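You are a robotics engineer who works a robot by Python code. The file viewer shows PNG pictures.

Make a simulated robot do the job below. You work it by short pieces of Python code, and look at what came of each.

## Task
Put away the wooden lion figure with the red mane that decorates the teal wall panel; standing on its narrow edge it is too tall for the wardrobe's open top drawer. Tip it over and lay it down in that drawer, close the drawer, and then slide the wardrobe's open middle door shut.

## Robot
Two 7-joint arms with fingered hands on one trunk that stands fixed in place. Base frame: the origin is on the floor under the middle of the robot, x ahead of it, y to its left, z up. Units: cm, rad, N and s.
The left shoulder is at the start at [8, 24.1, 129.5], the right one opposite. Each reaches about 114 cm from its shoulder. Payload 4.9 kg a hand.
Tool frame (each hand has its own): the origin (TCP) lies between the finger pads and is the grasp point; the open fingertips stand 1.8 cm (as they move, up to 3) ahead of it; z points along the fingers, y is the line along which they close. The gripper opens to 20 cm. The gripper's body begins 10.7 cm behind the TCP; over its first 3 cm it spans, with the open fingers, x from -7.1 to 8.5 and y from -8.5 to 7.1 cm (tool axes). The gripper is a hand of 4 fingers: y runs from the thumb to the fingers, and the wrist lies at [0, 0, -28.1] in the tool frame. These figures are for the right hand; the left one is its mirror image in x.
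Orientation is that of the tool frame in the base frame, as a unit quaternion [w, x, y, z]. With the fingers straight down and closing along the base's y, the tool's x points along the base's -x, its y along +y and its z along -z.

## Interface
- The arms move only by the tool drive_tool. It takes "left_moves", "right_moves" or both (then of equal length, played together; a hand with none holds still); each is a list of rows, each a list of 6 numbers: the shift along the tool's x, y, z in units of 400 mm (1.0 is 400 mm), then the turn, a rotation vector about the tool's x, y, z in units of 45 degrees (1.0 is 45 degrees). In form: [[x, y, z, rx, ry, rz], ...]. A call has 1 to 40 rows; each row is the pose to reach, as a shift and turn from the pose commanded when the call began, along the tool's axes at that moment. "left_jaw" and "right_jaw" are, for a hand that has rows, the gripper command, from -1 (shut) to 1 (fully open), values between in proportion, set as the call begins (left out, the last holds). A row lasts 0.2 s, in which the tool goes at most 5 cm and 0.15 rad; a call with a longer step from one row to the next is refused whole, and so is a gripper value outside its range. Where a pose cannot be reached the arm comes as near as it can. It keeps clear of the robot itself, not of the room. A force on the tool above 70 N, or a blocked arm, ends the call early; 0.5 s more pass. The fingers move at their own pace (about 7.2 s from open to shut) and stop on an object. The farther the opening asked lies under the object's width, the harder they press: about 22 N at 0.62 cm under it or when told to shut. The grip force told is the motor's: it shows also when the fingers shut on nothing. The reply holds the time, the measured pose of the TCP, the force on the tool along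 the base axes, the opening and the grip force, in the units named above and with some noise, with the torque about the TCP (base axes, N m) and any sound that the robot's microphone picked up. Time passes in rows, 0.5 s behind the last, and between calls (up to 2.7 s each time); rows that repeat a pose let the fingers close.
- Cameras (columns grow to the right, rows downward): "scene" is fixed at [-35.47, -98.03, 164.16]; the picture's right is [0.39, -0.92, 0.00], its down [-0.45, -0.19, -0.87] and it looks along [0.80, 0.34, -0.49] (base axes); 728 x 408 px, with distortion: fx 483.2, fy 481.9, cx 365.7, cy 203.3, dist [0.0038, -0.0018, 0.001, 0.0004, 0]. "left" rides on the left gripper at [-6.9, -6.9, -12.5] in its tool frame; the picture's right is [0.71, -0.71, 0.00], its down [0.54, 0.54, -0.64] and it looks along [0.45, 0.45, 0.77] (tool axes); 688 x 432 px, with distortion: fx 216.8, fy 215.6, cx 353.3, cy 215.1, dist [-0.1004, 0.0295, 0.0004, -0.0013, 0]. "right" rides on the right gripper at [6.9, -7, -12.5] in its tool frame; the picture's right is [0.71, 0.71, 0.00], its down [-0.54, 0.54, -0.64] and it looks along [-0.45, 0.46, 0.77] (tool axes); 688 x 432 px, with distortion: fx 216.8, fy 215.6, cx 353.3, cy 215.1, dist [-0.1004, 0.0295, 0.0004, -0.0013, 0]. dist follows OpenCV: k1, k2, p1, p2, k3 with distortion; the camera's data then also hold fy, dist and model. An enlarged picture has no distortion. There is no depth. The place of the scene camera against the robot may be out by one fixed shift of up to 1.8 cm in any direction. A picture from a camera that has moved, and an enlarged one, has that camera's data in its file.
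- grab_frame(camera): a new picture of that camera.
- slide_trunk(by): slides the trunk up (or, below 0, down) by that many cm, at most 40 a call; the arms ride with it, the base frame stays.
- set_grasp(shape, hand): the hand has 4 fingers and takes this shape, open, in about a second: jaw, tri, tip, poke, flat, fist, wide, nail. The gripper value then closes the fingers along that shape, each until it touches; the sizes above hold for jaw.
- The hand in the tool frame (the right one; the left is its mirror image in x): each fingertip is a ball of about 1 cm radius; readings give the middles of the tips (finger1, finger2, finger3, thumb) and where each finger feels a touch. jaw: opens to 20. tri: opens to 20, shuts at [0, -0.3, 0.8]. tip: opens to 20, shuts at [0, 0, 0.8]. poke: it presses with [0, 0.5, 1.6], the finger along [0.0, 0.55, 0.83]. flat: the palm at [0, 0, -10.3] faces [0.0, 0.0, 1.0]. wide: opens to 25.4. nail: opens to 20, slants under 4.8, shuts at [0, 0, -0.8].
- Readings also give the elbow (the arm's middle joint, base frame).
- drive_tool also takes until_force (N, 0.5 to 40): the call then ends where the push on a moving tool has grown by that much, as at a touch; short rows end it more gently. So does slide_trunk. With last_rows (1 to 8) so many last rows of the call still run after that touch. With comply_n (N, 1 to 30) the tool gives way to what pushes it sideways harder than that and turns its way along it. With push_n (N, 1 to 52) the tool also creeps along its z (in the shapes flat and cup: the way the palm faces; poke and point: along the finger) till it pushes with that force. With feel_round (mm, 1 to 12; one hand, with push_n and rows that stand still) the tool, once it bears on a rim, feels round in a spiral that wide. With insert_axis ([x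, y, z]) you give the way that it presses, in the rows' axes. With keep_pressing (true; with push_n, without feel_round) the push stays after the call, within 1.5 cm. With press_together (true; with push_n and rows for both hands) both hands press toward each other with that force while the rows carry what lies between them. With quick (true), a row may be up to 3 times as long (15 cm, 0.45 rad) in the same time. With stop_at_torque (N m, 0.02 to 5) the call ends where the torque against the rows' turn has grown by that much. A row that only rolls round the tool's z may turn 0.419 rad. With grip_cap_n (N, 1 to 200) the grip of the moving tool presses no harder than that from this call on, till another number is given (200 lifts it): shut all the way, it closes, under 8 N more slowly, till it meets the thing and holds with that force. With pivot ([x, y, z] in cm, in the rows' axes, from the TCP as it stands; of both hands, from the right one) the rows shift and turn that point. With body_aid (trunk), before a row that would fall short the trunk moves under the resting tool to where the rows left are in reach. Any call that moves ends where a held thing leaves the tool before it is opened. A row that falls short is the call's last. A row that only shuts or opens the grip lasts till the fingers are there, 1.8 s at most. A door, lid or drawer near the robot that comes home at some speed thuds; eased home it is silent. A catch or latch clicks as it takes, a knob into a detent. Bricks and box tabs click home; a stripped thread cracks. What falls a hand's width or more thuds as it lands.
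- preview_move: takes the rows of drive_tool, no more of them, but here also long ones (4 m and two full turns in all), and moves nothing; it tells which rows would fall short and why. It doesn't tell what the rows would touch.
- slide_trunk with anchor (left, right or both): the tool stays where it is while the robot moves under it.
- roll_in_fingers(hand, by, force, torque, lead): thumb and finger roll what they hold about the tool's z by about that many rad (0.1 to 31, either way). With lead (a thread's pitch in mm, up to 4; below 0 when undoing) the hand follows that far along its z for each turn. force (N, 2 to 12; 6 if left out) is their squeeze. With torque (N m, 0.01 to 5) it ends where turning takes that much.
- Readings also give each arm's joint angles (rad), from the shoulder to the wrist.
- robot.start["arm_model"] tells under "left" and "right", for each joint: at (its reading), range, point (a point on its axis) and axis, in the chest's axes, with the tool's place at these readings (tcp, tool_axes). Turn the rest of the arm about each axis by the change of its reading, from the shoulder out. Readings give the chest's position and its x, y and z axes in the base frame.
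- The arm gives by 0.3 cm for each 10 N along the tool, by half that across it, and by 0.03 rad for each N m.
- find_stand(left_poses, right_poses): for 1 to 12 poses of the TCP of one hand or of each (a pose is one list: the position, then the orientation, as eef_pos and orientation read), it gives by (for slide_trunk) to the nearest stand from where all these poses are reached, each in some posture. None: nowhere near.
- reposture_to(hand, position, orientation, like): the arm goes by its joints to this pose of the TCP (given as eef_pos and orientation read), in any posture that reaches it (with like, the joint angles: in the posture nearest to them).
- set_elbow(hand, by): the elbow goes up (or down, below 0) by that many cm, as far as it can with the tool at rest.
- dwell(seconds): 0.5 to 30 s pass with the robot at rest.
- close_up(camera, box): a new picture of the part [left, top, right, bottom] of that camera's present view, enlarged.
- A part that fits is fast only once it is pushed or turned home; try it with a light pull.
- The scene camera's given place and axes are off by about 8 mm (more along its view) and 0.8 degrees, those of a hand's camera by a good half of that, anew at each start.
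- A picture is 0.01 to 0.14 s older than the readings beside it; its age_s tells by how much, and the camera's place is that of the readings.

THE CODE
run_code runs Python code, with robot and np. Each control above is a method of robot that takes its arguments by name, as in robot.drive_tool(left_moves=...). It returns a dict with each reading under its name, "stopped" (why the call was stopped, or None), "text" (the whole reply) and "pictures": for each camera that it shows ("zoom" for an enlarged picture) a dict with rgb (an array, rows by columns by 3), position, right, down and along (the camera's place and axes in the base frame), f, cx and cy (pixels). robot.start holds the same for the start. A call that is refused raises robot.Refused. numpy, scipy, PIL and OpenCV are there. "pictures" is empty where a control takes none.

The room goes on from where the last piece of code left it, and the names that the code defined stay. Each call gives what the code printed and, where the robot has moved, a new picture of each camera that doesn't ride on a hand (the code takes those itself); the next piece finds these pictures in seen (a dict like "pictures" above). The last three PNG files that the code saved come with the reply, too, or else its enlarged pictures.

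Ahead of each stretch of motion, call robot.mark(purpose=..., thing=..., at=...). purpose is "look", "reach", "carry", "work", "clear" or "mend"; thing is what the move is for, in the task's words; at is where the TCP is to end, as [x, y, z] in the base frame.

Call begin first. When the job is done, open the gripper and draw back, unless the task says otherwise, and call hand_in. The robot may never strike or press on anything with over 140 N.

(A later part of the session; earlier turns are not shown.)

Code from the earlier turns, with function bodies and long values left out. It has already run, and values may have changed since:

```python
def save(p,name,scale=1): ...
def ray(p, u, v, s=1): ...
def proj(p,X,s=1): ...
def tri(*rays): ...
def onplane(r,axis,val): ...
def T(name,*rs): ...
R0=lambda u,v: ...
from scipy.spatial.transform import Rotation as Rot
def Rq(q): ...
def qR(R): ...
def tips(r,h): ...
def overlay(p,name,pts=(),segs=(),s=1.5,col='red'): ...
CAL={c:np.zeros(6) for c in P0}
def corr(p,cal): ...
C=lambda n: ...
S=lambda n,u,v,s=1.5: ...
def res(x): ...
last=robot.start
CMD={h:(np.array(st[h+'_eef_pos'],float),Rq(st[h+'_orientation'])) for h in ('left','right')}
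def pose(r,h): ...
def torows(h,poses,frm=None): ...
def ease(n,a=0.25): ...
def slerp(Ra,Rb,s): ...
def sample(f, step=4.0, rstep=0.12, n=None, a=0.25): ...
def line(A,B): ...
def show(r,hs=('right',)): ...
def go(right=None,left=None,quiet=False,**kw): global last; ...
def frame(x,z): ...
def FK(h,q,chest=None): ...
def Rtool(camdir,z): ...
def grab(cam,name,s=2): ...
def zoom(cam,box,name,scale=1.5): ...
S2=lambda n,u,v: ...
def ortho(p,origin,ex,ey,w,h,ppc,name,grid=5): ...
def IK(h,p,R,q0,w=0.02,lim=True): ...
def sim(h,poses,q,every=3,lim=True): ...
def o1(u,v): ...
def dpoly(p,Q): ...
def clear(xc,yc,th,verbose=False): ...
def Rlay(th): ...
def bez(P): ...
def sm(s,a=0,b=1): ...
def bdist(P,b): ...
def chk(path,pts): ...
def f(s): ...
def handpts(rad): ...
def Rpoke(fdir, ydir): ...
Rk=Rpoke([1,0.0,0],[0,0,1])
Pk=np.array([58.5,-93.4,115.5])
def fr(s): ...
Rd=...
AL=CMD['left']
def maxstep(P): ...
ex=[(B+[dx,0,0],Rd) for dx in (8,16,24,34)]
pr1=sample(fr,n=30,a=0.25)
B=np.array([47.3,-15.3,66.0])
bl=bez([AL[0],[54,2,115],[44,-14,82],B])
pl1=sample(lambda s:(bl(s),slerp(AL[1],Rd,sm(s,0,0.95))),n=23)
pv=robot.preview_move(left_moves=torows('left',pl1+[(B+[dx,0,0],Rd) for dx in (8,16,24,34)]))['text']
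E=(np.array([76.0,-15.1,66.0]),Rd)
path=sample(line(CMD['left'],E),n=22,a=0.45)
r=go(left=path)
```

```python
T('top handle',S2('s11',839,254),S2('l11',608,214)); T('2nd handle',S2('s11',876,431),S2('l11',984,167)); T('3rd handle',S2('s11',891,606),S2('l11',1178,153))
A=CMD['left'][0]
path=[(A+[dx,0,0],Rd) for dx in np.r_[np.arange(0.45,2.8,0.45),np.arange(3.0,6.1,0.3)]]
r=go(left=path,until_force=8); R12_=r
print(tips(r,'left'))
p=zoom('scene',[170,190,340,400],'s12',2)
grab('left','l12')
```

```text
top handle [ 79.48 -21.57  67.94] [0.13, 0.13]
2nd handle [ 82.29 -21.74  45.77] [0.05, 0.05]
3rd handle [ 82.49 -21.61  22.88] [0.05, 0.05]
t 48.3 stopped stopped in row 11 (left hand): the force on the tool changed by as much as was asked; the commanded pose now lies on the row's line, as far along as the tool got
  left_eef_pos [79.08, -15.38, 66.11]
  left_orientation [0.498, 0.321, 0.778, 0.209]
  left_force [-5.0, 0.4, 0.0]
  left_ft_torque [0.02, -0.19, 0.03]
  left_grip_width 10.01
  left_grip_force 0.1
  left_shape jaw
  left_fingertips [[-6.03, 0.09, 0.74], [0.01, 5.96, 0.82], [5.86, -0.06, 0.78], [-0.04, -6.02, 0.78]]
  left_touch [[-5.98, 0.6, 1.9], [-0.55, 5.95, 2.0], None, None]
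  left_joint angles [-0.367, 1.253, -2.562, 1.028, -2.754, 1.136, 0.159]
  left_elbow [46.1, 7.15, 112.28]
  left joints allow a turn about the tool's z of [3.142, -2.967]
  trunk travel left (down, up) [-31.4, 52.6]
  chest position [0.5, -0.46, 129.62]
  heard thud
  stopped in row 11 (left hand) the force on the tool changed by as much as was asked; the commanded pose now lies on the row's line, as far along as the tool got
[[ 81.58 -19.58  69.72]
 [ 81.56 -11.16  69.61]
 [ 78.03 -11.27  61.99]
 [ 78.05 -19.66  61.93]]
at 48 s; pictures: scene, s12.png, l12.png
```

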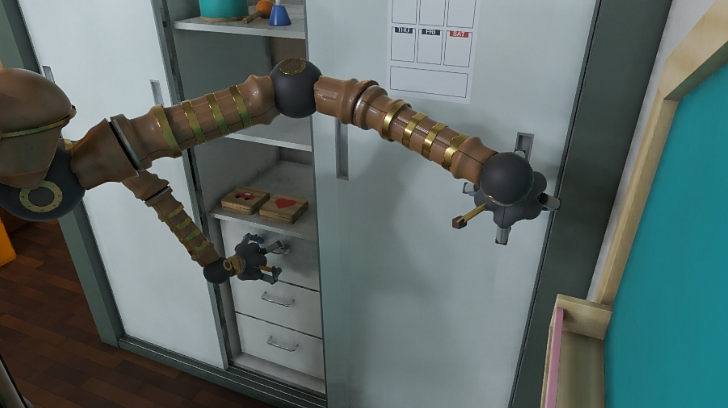

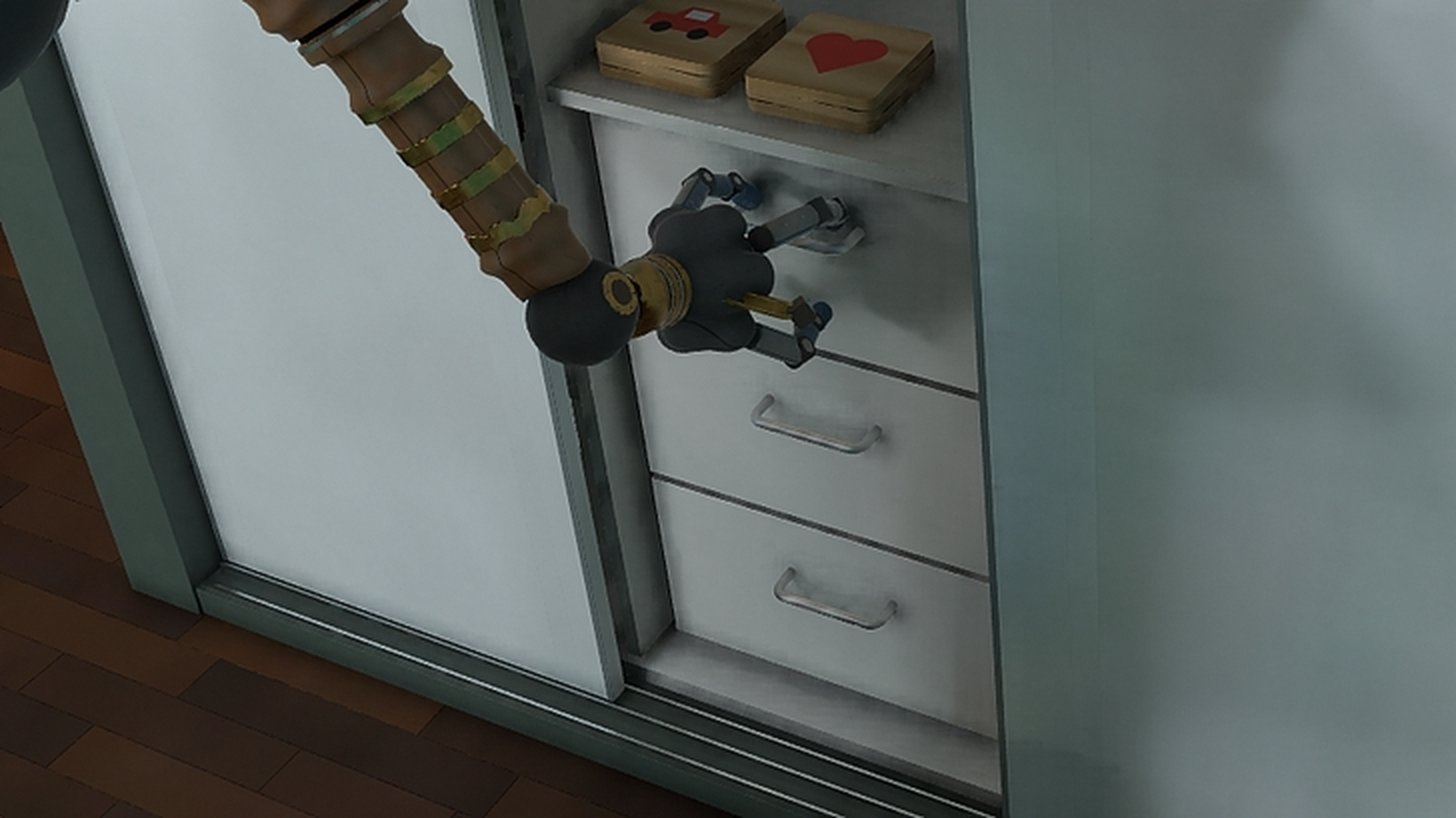

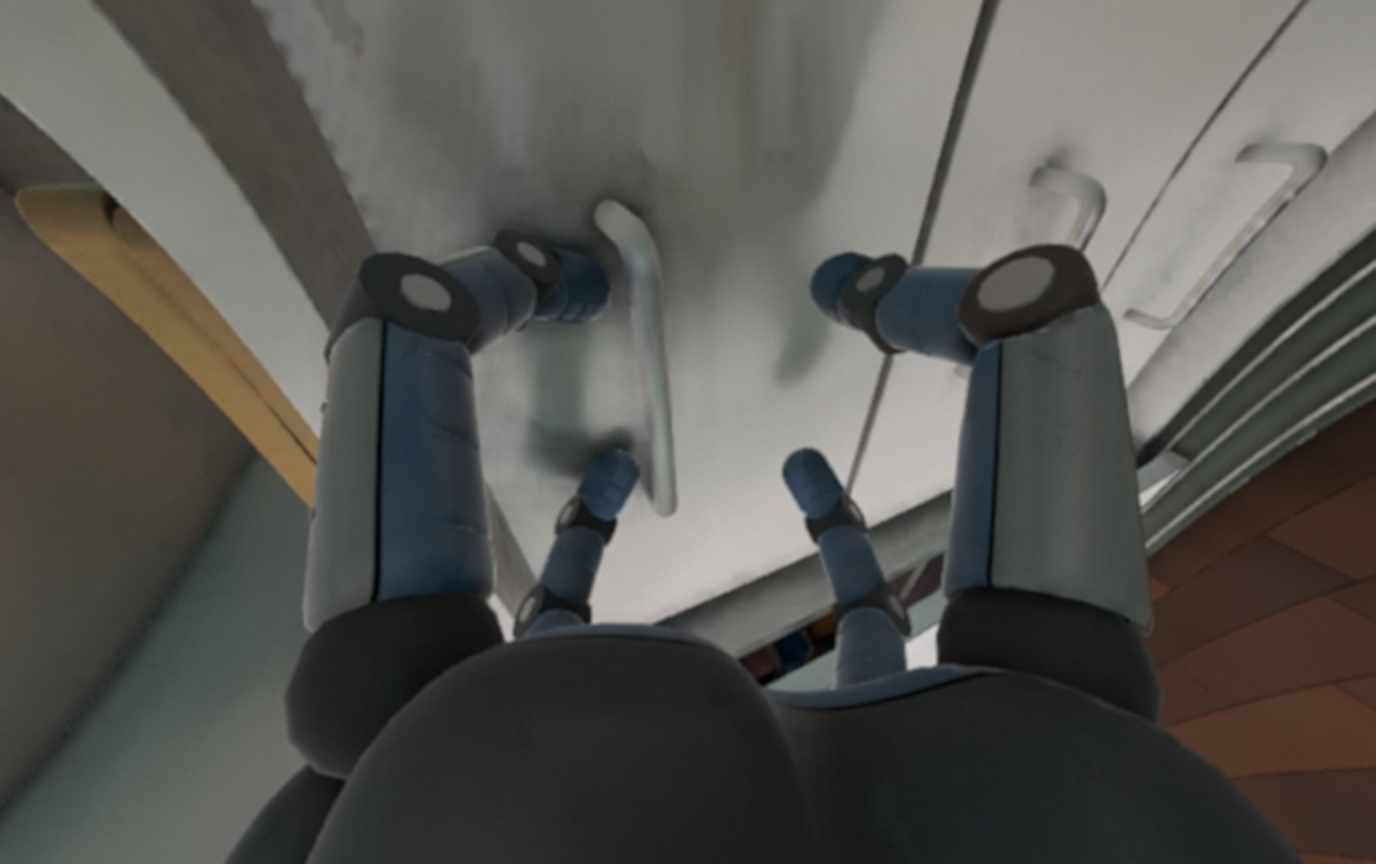

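```python
CMD['left']=(CMD['left'][0],CMD['left'][1])
A=CMD['left']; E=np.array([58,-9,68.])
b2=bez([A[0],A[0]+[-11,0,0.6],E])
pl2=sample(lambda s:(b2(s),A[1]),step=3.5)
CMD['right']=(pose(last,'right')[0],Rk)
P=np.array([70.6,-93.4,115.5])
w=[(P+[0,d,0],Rk) for d in (0,13,26,39,54)]
pv=robot.preview_move(left_moves=torows('left',pl2+[pl2[-1]]*5),right_moves=torows('right',[CMD['right']]*len(pl2)+w))['text']; print(pv)
if pv.startswith('every'):
    robot.mark(purpose='clear',thing="wardrobe's top drawer",at=E.tolist())
    r=go(left=pl2)
    robot.mark(purpose='reach',thing="wardrobe's middle door",at=[70,-93.4,115.5])
    r=robot.set_grasp(shape='poke',hand='right'); last=r; R13_=r; show(r); print(tips(r,'right'))
    p=zoom('scene',[170,190,340,400],'s13',2)
    grab('right','r13'); zoom('right',[300,100,480,280],'r13z',2)
```

```text
every row is in reach
left fingertips at the last pose, as now bent (base frame): [[60.7, -13.0, 71.8], [60.7, -4.6, 71.7], [57.1, -4.7, 64.1], [57.1, -13.1, 64.0]]
right fingertips at the last pose, as now bent (base frame): [[71.2, -33.4, 115.3], [74.5, -39.4, 120.2], [71.2, -45.3, 115.2], [67.9, -39.3, 110.2]]
t 50.3 stopped None
  left_eef_pos [58.16, -9.01, 68.32]
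  left_orientation [0.495, 0.324, 0.78, 0.205]
  left_force [0.1, -0.3, 0.1]
  left_ft_torque [-0.03, 0.0, -0.01]
  left_grip_width 9.98
  left_grip_force 0.1
  left_shape jaw
  left_fingertips [[-6.08, -0.02, 0.81], [-0.07, 6.02, 0.94], [5.86, -0.06, 0.78], [-0.04, -6.02, 0.78]]
  left_joint angles [-0.274, 1.285, -2.562, 1.667, -2.845, 1.662, 0.335]
  left_elbow [48.02, 10.7, 113.66]
  left joints allow a turn about the tool's z of [3.316, -2.618]
  trunk travel left (down, up) [-31.4, 52.6]
  chest position [0.57, -0.48, 129.69]
t 51.9 stopped None
  right_eef_pos [58.52, -93.72, 115.46]
  right_orientation [0.333, 0.624, 0.622, 0.335]
  right_force [-1.3, -0.6, 0.8]
  right_ft_torque [0.0, -0.02, 0.01]
  right_grip_width 0.0
  right_grip_force 0.0
  right_shape poke
  right_fingertips [[3.25, -0.05, -3.72], [-0.02, 3.24, -3.77], [-3.26, 0.03, -3.71], [0.08, 0.23, 0.63]]
  right_joint angles [0.632, 1.824, 1.902, 1.274, 2.169, 1.648, 1.239]
  right_elbow [40.84, -53.18, 139.55]
  trunk travel left (down, up) [-31.4, 52.6]
  chest position [0.57, -0.48, 129.69]
[[ 55.4  -90.47 117.49]
 [ 57.17 -93.76 120.25]
 [ 55.44 -96.98 117.53]
 [ 59.17 -93.64 115.3 ]]
at 52 s; pictures: scene, s13.png, r13.png, r13z.png
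```

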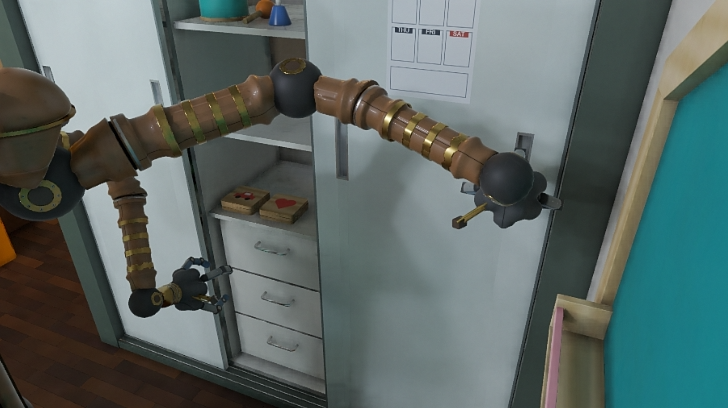

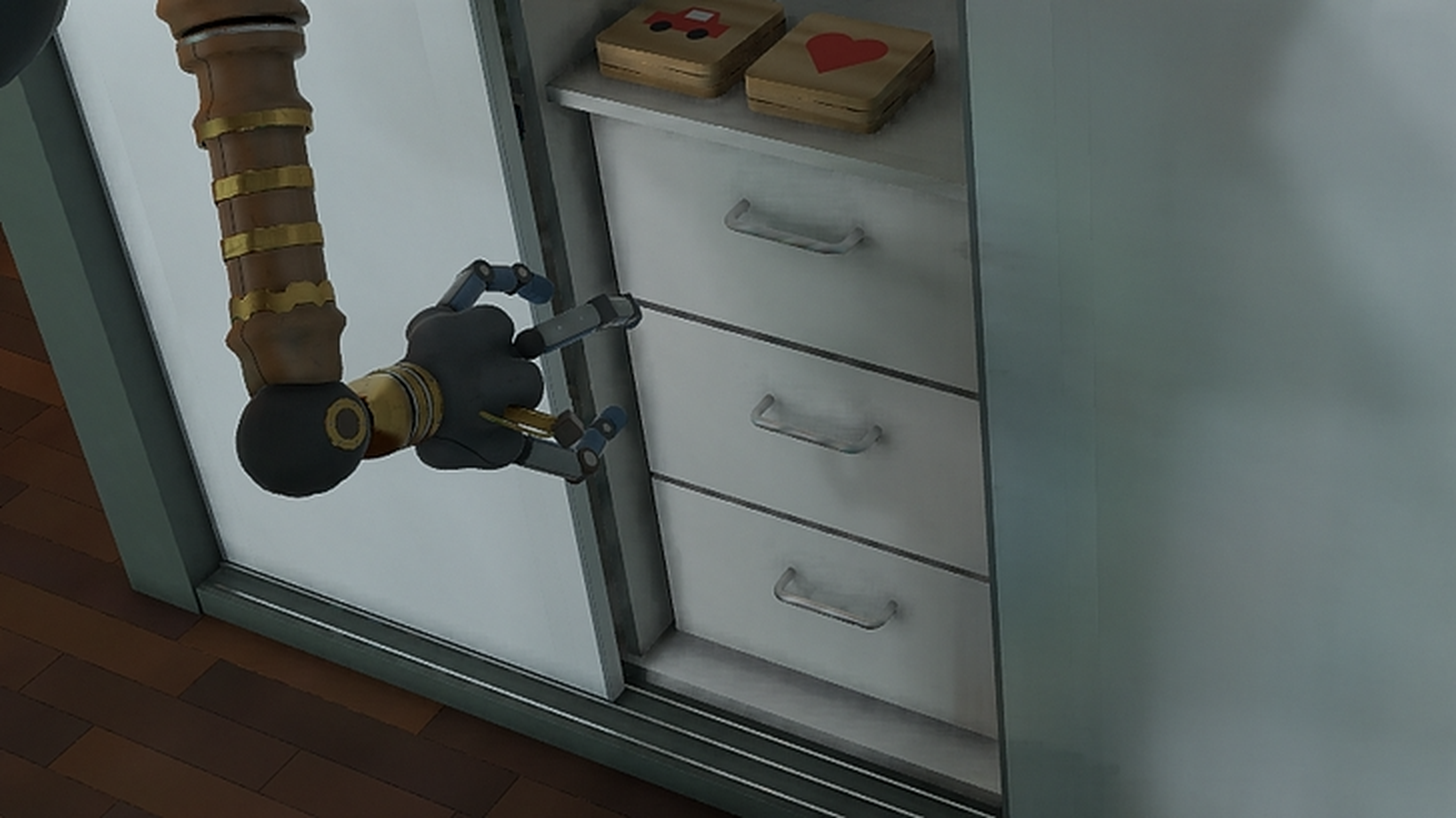

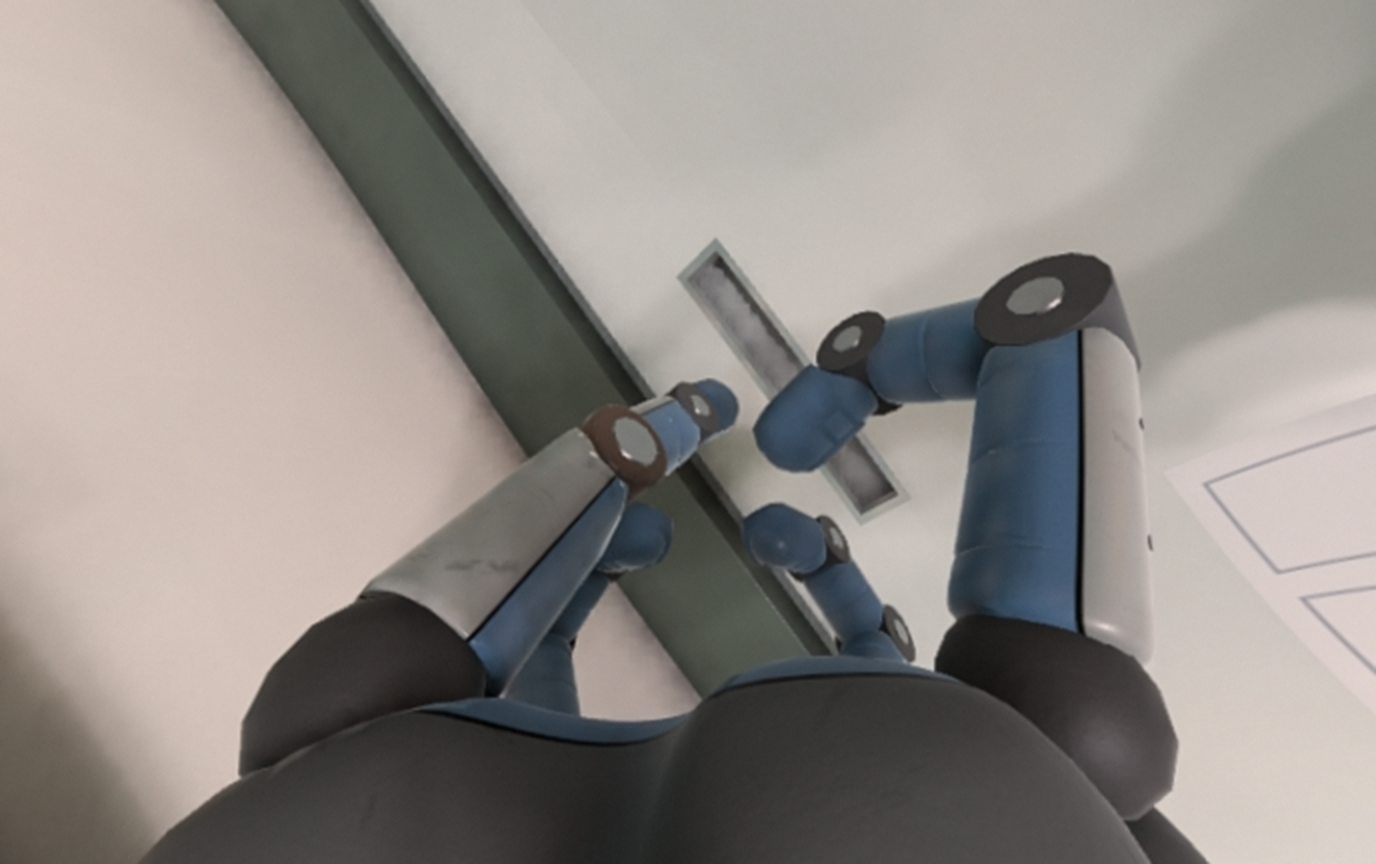

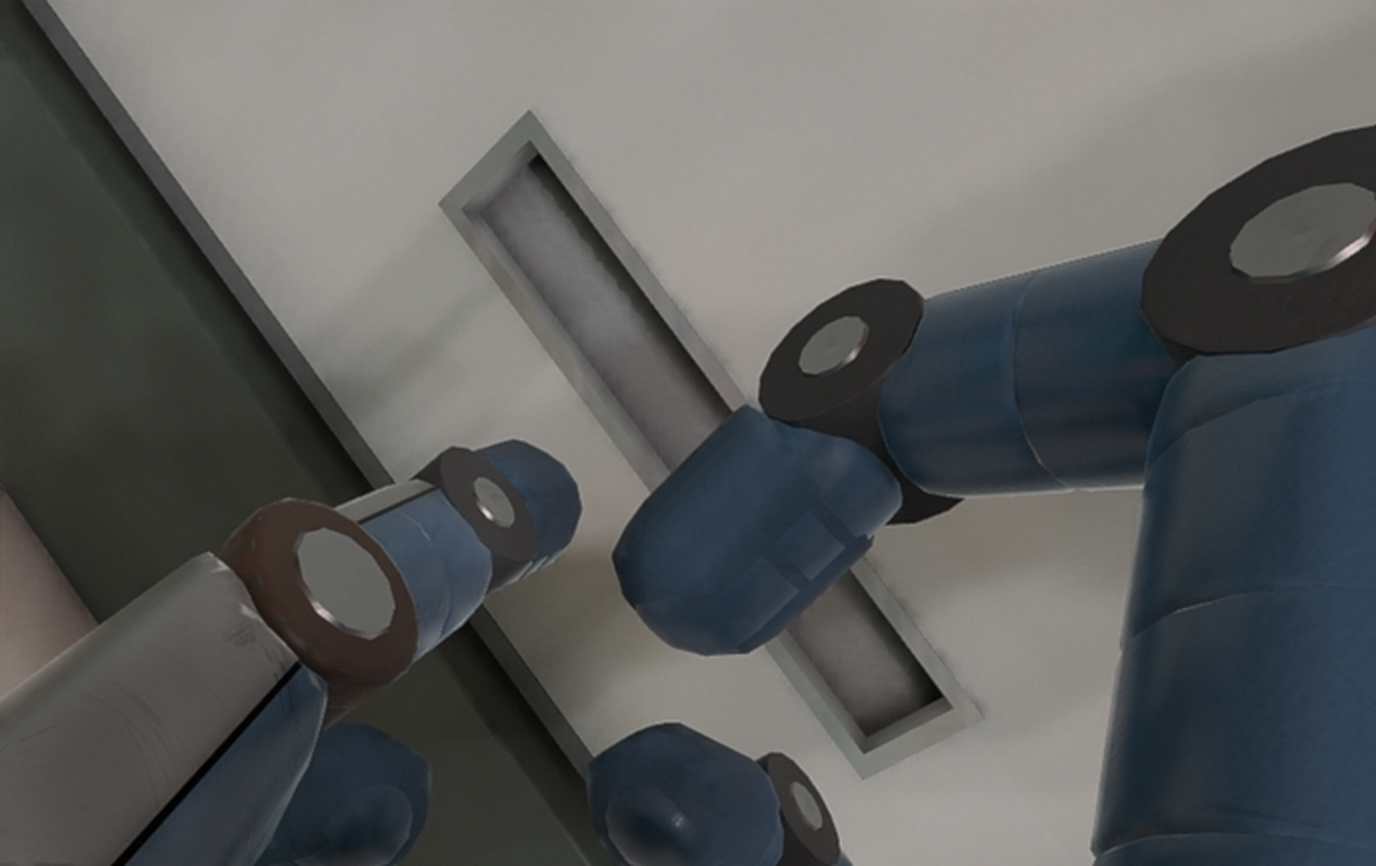

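```python
p0,R0_=pose(R13_,'right')
def tool_on(r,ax,val):
    o,d=r; return onplane((R0_.T@(o-p0),R0_.T@d),ax,val)
dip=tool_on(S2('r13z',834,345),1,-1.15); pip=tool_on(S2('r13',1035,295),1,-1.25); print(dip,pip)
T('Rtl',S('door',792,204),S('r_recR',413,507),S2('r13z',980,716))
T('Rtr',S('door',853,211),S('r_recR',192,411),S2('r13z',863,779))
for uv in [(980,716),(863,779),(529,111),(439,205),(950,706),(866,751),(533,142),(466,211)]: print(onplane(S2('r13z',*uv),0,70.45))
def Rdoor(tilt,yaw): 
    t=np.radians(tilt); return Rot.from_rotvec([0,0,np.radians(yaw)]).as_matrix()@frame([0,1,0],[np.cos(t),0,-np.sin(t)])
KN=np.array([[k[0]*np.cos(t),k[0]*np.sin(t),k[2]] for k in (dip,pip) for t in (0,1.571,3.142)]); th=np.array([0.05,0.23,0.63])
for tilt,yaw in [(10,0),(15,0),(18,0),(15,-10)]:
    Rn=Rdoor(tilt,yaw); P=np.array([70.6,-93.4,113])-Rn@th
    w=[(P+[-3,0,0],Rn)]+[(P+[0,d,0],Rn) for d in np.arange(0,55,3)]
    print(tilt,yaw,'knuckle gap',70.5-((P+KN@Rn.T)[:,0].max()+1.25),robot.preview_move(right_moves=torows('right',w))['text'].split('right fingertips')[0][:200].strip())
    q=np.array(last['right_joint angles']); q=sim('right',sample(line(CMD['right'],w[0]),n=5),q,0); sim('right',w,q,6)
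```

```text
[ 5.87 -1.15 -3.06] [ 8.97 -1.25 -5.6 ]
Rtl [ 70.9  -91.73 125.89] [0.15, 0.01, 0.14]
Rtr [ 70.79 -95.27 125.98] [0.15, 0.04, 0.12]
[ 70.45 -91.78 125.68]
[ 70.45 -95.26 125.79]
[ 70.45 -91.82 106.12]
[ 70.45 -95.33 106.14]
[ 70.45 -92.23 125.11]
[ 70.45 -94.73 125.15]
[ 70.45 -92.21 106.79]
[ 70.45 -94.81 106.81]
10 0 knuckle gap 1.3064061644868445 every row is in reach
0 [ 66.94 -93.45 112.88] [0.69 1.73 2.16 1.15 2.51 1.6  1.1 ] 0.0 [ 40.13 -55.46 134.38]
6 [ 69.94 -78.45 112.88] [0.38 1.86 2.18 1.63 2.55 1.68 0.93] 0.0 [ 47.18 -43.78 139.99]
12 [ 69.94 -60.45 112.88] [0.06 1.98 2.21 2.07 2.64 1.72 0.77] 0.0 [ 49.67 -30.33 145.31]
18 [ 69.94 -42.45 112.88] [-0.27  2.11  2.32  2.36  2.85  1.65  0.63] 0.0 [ 47.27 -16.94 150.09]
19 [ 69.94 -39.45 112.88] [-0.27  2.16  2.39  2.39  2.86  1.62  0.56] 0.033 [ 46.09 -16.83 152.17]
15 0 knuckle gap 0.7560764980150054 every row is in reach
0 [ 66.93 -93.45 112.94] [0.67 1.74 2.11 1.16 2.45 1.57 1.14] 0.0 [ 40.65 -54.77 135.16]
6 [ 69.93 -78.45 112.94] [0.35 1.87 2.12 1.63 2.48 1.63 0.98] 0.0 [ 47.56 -42.64 140.59]
12 [ 69.93 -60.45 112.94] [0.02 1.99 2.15 2.07 2.57 1.65 0.82] 0.0 [ 49.66 -28.59 145.87]
18 [ 69.93 -42.45 112.94] [-0.34  2.11  2.23  2.37  2.78  1.56  0.71] 0.0 [ 46.43 -14.51 150.65]
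19 [ 69.93 -39.45 112.94] [-0.4   2.14  2.25  2.4   2.83  1.53  0.69] 0.0 [ 45.33 -12.24 151.42]
18 0 knuckle gap 0.4179115046487709 every row is in reach
0 [ 66.93 -93.45 112.98] [0.66 1.75 2.08 1.16 2.41 1.56 1.17] 0.0 [ 40.94 -54.38 135.56]
6 [ 69.93 -78.45 112.98] [0.33 1.87 2.09 1.63 2.45 1.61 1.01] 0.0 [ 47.79 -41.97 140.87]
12 [ 69.93 -60.45 112.98] [-0.01  1.99  2.1   2.07  2.53  1.62  0.86] 0.0 [ 49.67 -27.56 146.09]
18 [ 69.93 -42.45 112.98] [-0.38  2.11  2.17  2.36  2.73  1.51  0.76] 0.0 [ 45.94 -13.05 150.79]
19 [ 69.93 -39.45 112.98] [-0.44  2.13  2.18  2.4   2.78  1.48  0.75] 0.0 [ 44.73 -10.72 151.54]
15 -10 knuckle gap 0.7329705821311308 right hand would fall short: row 18, 19, 20 (row 18: joint 2, 5 at its end (1 is at the shoulder); short by 2.8 cm and 0.0 rad; another posture of the arm reaches the last pose; with body_aid the robo
0 [ 66.93 -93.33 112.94] [0.56 1.79 2.11 1.35 2.53 1.47 1.12] 0.0 [ 43.51 -50.89 137.12]
6 [ 69.93 -78.33 112.94] [0.26 1.9  2.12 1.76 2.6  1.5  0.98] 0.0 [ 48.71 -38.78 142.02]
12 [ 69.93 -60.33 112.94] [-0.08  2.02  2.16  2.16  2.73  1.51  0.84] 0.0 [ 49.39 -24.62 147.07]
18 [ 69.93 -42.33 112.94] [-0.42  2.16  2.21  2.4   2.86  1.39  0.75] 0.209 [ 44.49 -11.95 152.65]
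19 [ 69.93 -39.33 112.94] [-0.51  2.16  2.17  2.42  2.86  1.36  0.79] 0.3 [ 43.19  -8.84 152.77]
at 52 s; pictures: scene
```

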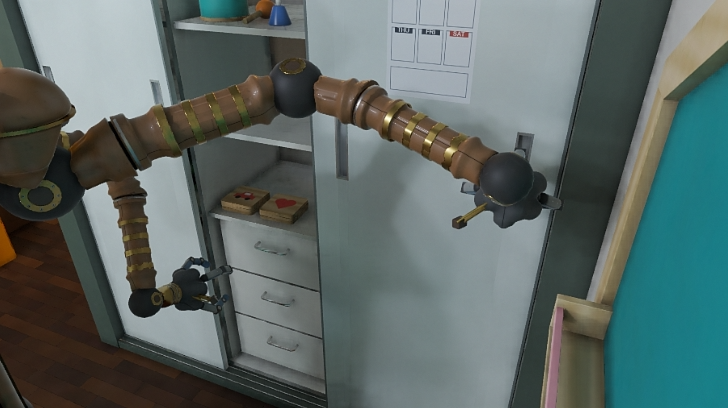

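```python
Rn=Rdoor(12,5); P=np.array([70.6,-93.48,115])-Rn@th
CMD['right']=(p0,Rk)
pre=(P+[-2.3,0,0],Rn)
path=sample(line(CMD['right'],pre),step=2.0,rstep=0.08)
w=path+[(P+[0,d,0],Rn) for d in np.arange(0,58,3)]
pv=robot.preview_move(right_moves=torows('right',w))['text']; print(len(path),pv)
if pv.startswith('every'):
    robot.mark(purpose='reach',thing="wardrobe's middle door",at=P.tolist())
    r=go(right=path,quiet=True); t=tips(r,'right')[3]; print(t,r['stopped'])
    dy=-93.48-t[1]
    path=[(pre[0]+[dx,dy*min(1,dx/0.8),0],Rn) for dx in np.r_[0.4,0.8,1.2,np.arange(1.5,3.4,0.25)]]
    r=go(right=path,until_force=3); R14_=r; print(tips(r,'right'))
    grab('right','r14'); zoom('right',[300,140,440,270],'r14z',2)
```

```text
6 every row is in reach
right fingertips at the last pose, as now bent (base frame): [[66.0, -33.5, 115.9], [67.0, -36.8, 119.0], [66.6, -40.0, 115.9], [70.6, -36.5, 115.2]]
[ 68.28 -93.42 114.77] None
t 56.1 stopped stopped in row 10 (right hand): the force on the tool changed by as much as was asked; the commanded pose now lies on the row's line, as far along as the tool got
  right_eef_pos [70.09, -93.67, 114.88]
  right_orientation [0.424, 0.527, 0.571, 0.465]
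  right_force [-0.1, -0.3, 0.3]
  right_ft_torque [0.01, 0.05, 0.01]
  right_grip_width 0.0
  right_grip_force 0.1
  right_shape poke
  right_fingertips [[3.44, -0.05, -3.91], [0.02, 3.36, -3.89], [-3.38, 0.02, -3.79], [0.02, 0.05, 0.75]]
  right_touch [None, None, None, [-0.6, -0.04, 1.97]]
  right_joint angles [0.728, 1.733, 2.152, 0.993, 2.435, 1.581, 1.187]
  right_elbow [38.74, -56.3, 134.86]
  right joints allow a turn about the tool's z of [1.92, -4.363]
  trunk travel left (down, up) [-31.5, 52.5]
  chest position [0.58, -0.5, 129.69]
  stopped in row 10 (right hand) the force on the tool changed by as much as was asked; the commanded pose now lies on the row's line, as far along as the tool got
[[ 65.98 -90.57 115.66]
 [ 66.99 -93.94 118.98]
 [ 66.69 -97.36 115.67]
 [ 70.83 -93.59 114.77]]
at 56 s; pictures: scene, r14.png, r14z.png
```

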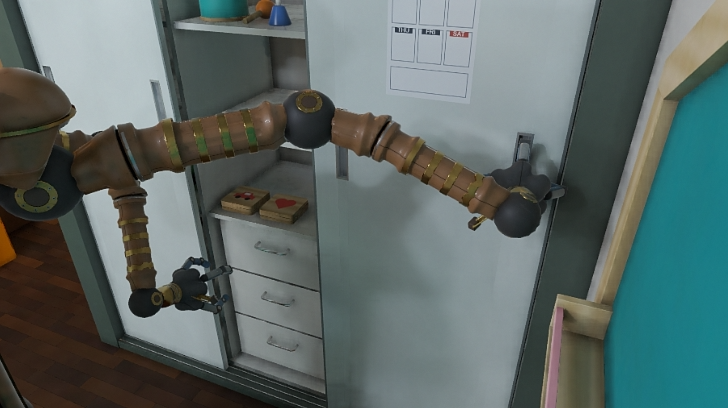

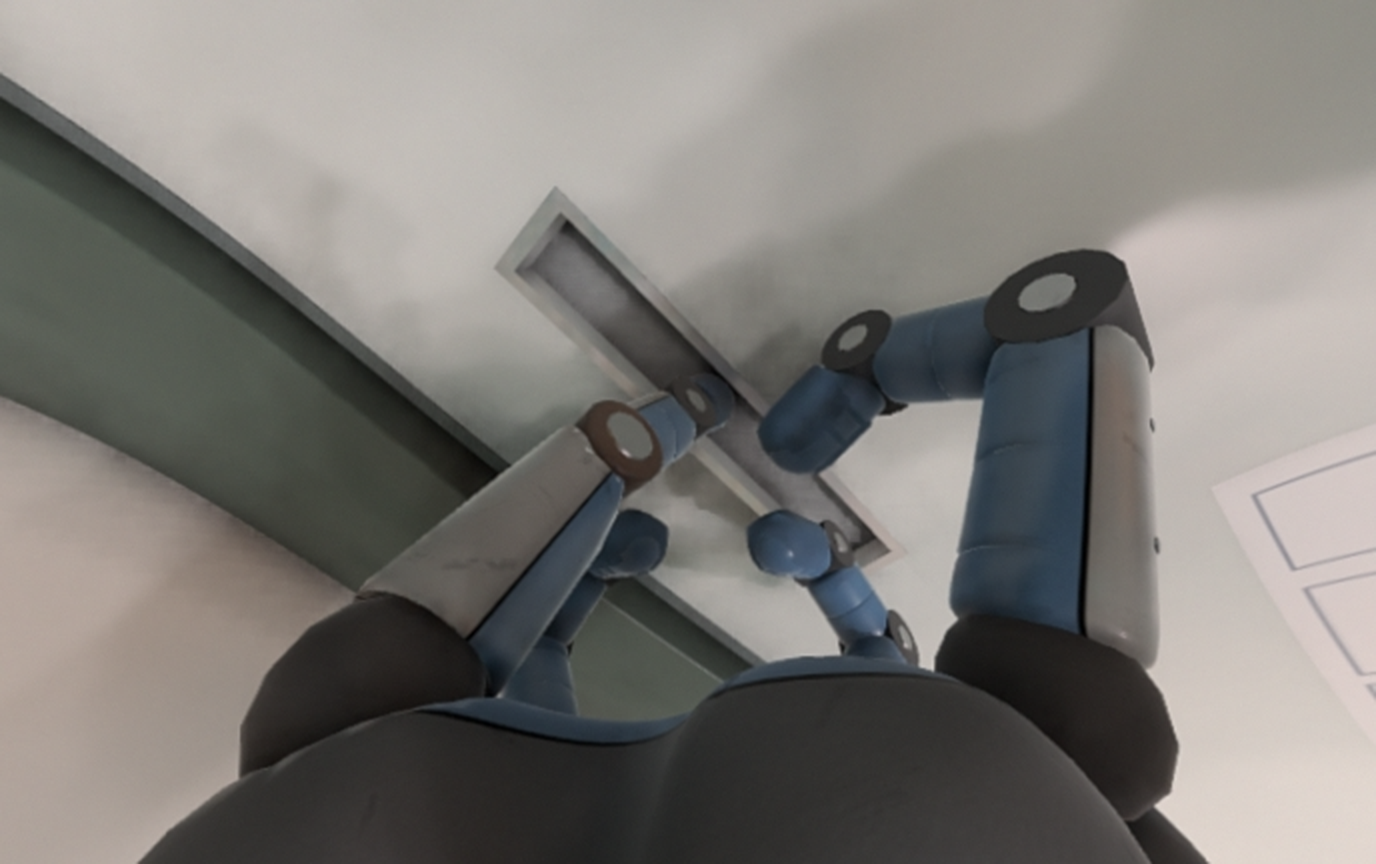

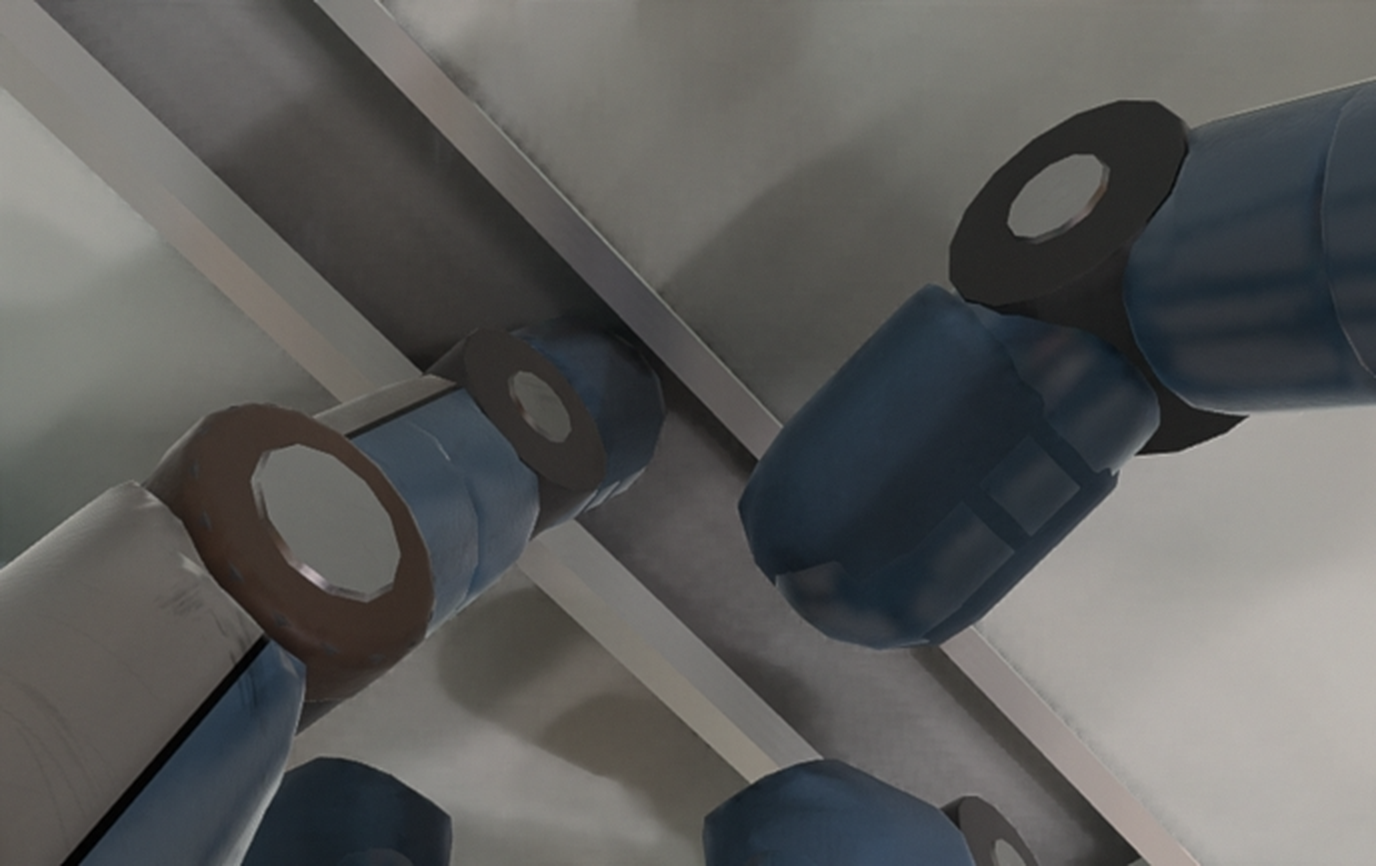

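```python
CMD['right']=(pose(R14_,'right')[0],Rn)
A=CMD['right']; E=(A[0]+[0,46,0],Rn)
robot.mark(purpose='work',thing="wardrobe's middle door",at=(A[0]+[0,52,0]).tolist())
path=sample(line(A,E),n=30,a=0.4)
r=go(right=path,comply_n=15); R15_=r; print(tips(r,'right'))
grab('right','r15'); grab('left','l15'); p=zoom('scene',[90,130,400,408],'s15',2)
```

```text
t 62.4 stopped None
  right_eef_pos [70.06, -47.76, 115.17]
  right_orientation [0.425, 0.528, 0.571, 0.463]
  right_force [-0.1, -5.2, -1.9]
  right_ft_torque [0.0, 0.01, -0.06]
  right_grip_width 0.0
  right_grip_force 0.1
  right_shape poke
  right_fingertips [[3.44, -0.05, -3.91], [0.02, 3.36, -3.89], [-3.38, 0.02, -3.79], [0.02, 0.05, 0.75]]
  right_touch [None, None, None, [0.68, 0.04, 0.9]]
  right_joint angles [-0.155, 2.122, 2.213, 2.281, 2.608, 1.686, 0.688]
  right_elbow [47.41, -21.2, 151.0]
  right joints allow a turn about the tool's z of [2.269, -4.014]
  trunk travel left (down, up) [-31.5, 52.5]
  chest position [0.55, -0.42, 129.68]
[[ 65.96 -44.64 115.95]
 [ 66.97 -48.01 119.27]
 [ 66.64 -51.43 115.97]
 [ 70.8  -47.68 115.06]]
at 62 s; pictures: scene, r15.png, l15.png, s15.png
```

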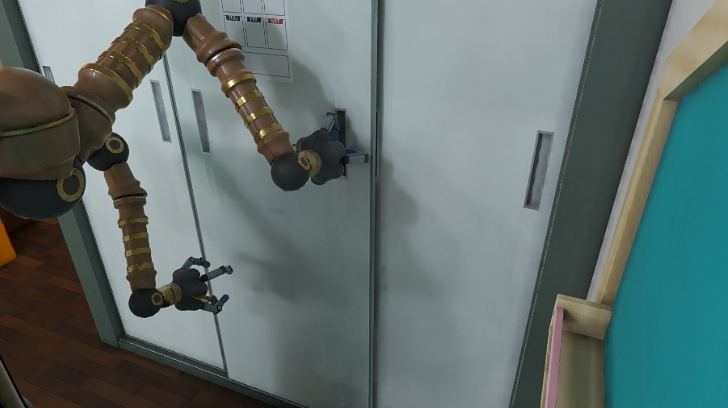

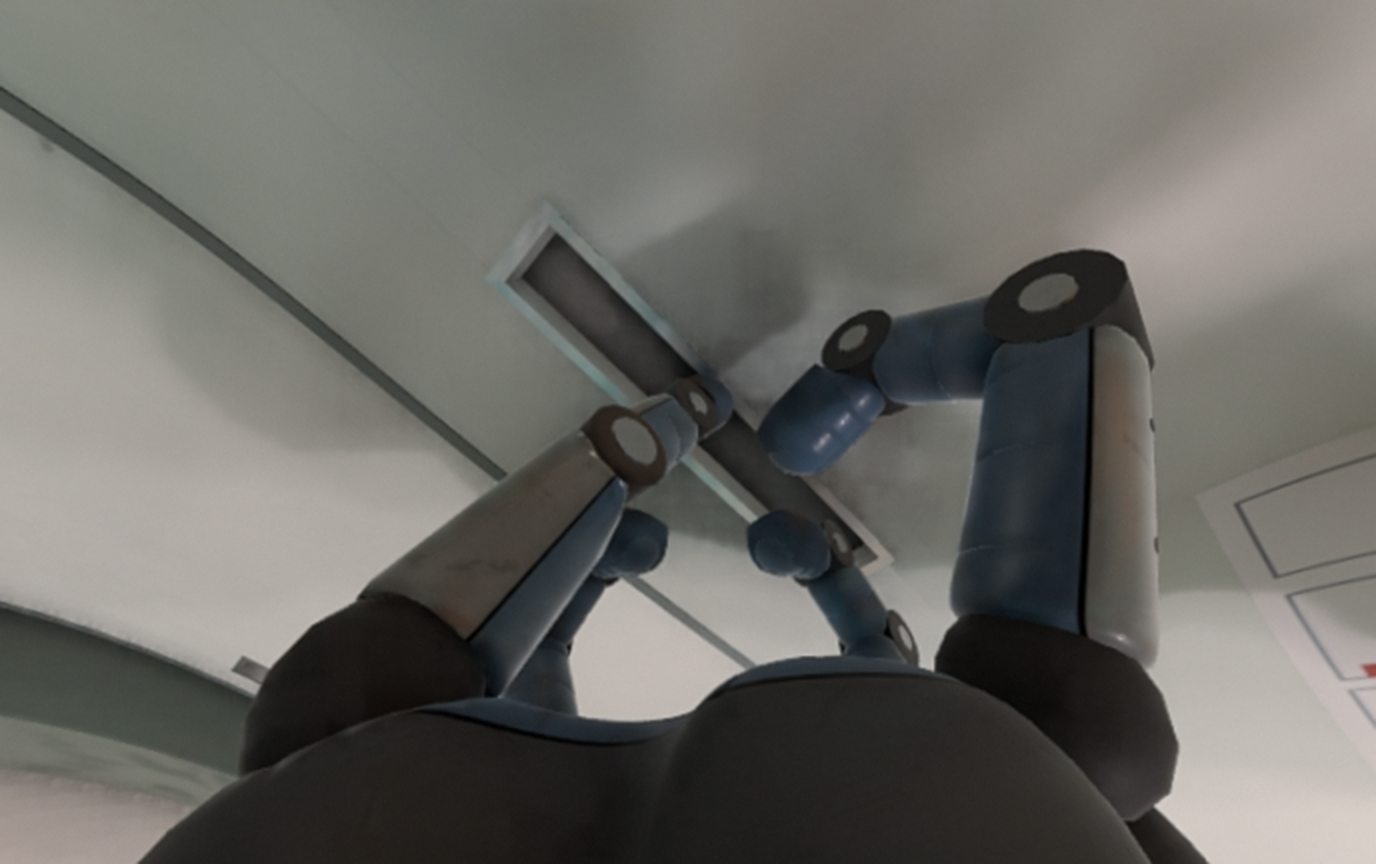

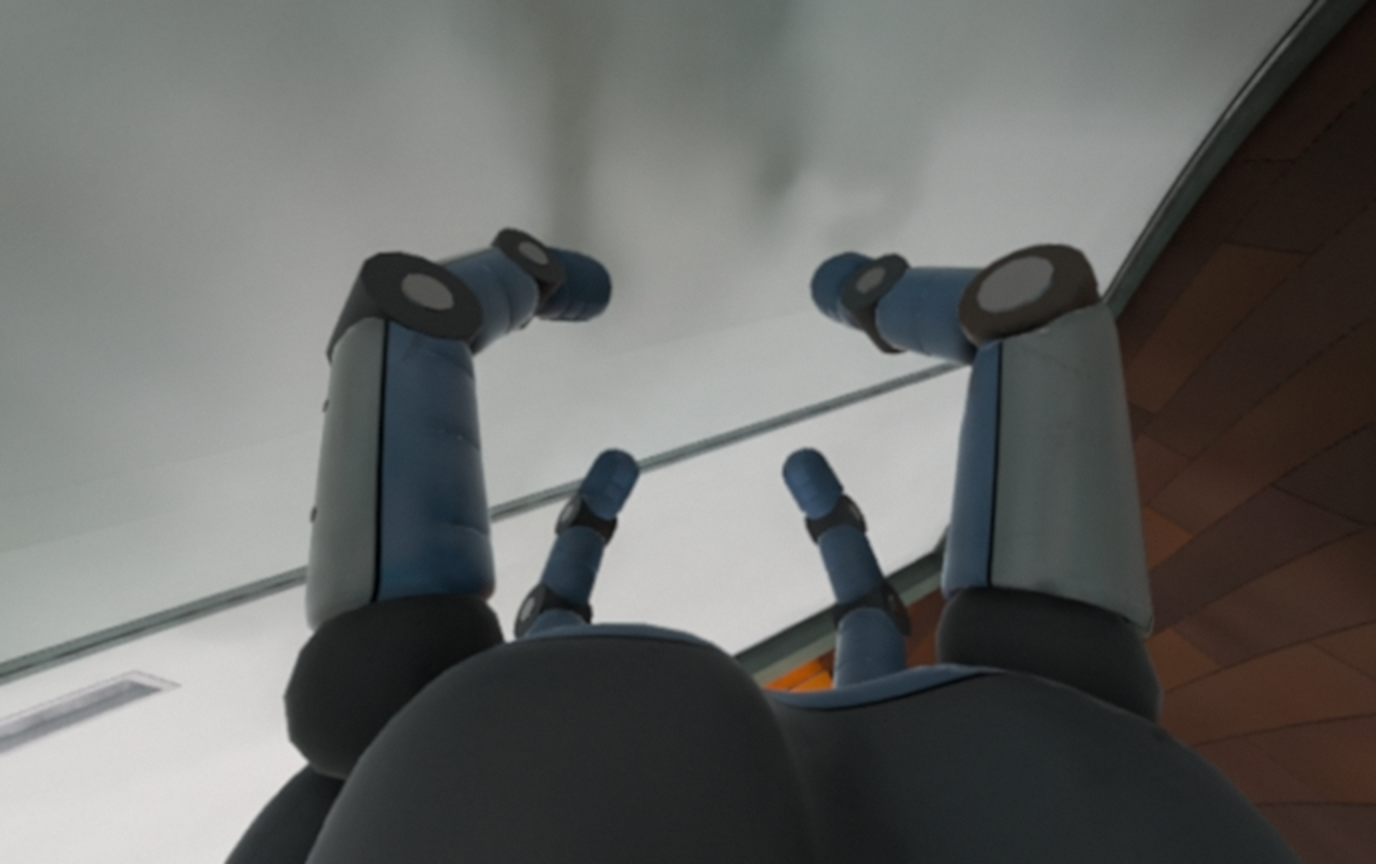

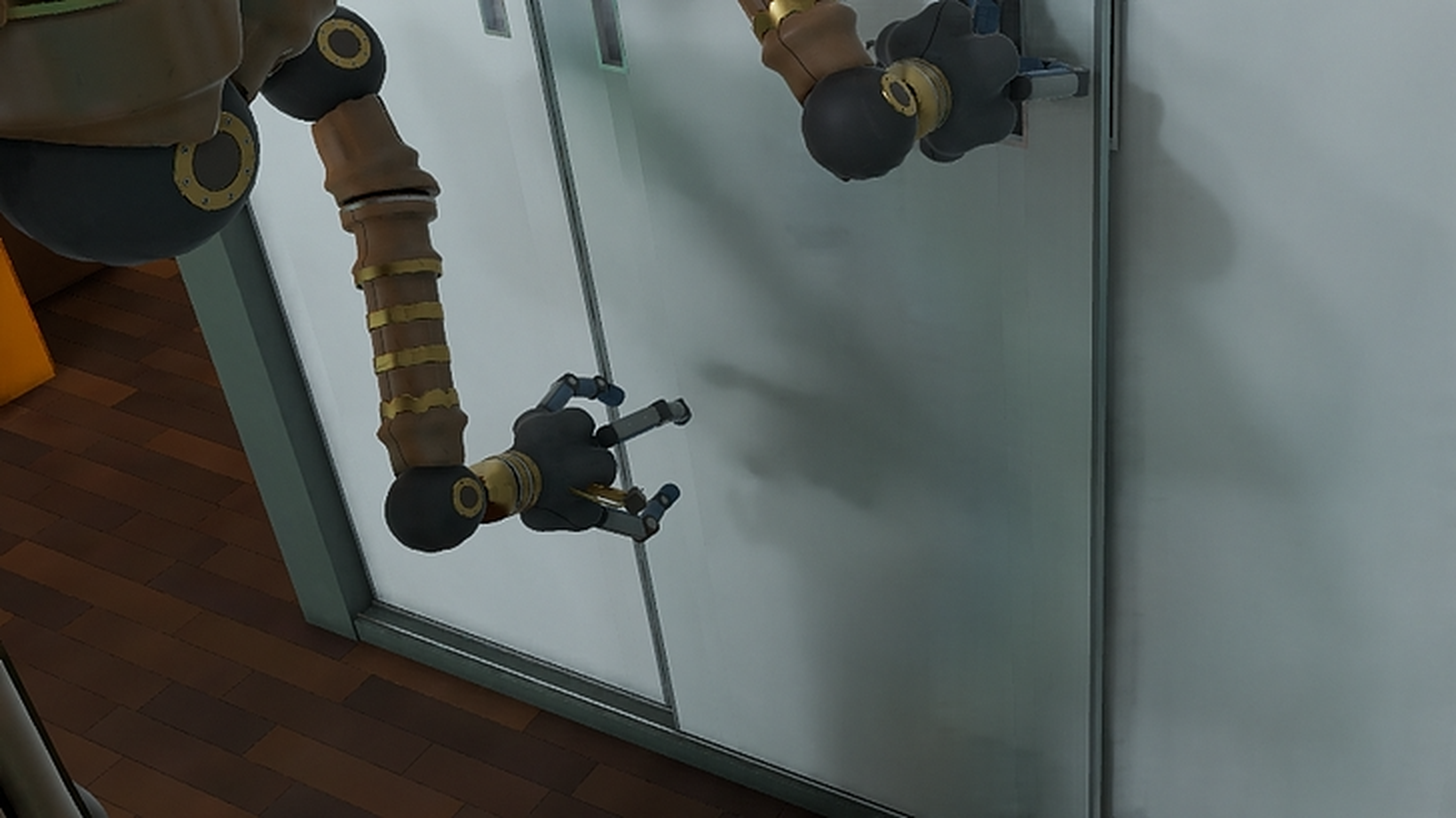

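```python
p=zoom('scene',[30,50,230,165],'s15a',2)
p=zoom('scene',[320,90,620,230],'s15b',2)
_=ortho(corr(robot.grab_frame(camera='scene')['pictures']['scene'],CAL['scene']),[73.9,80,135],[0,-1,0],[0,0,-1],200,40,7,'o.png',grid=10)
T('left door recess bottom right',S2('s15',511,39),S2('l15',134,672))
T('left door recess bottom left',S2('s15',486,34),S2('l15',180,686))
```

```text
left door recess bottom right [ 74.06  12.91 105.79] [0.07, 0.07]
left door recess bottom left [ 74.11  16.39 105.82] [0.09, 0.09]
at 62 s; pictures: s15a.png, s15b.png, o.png
```

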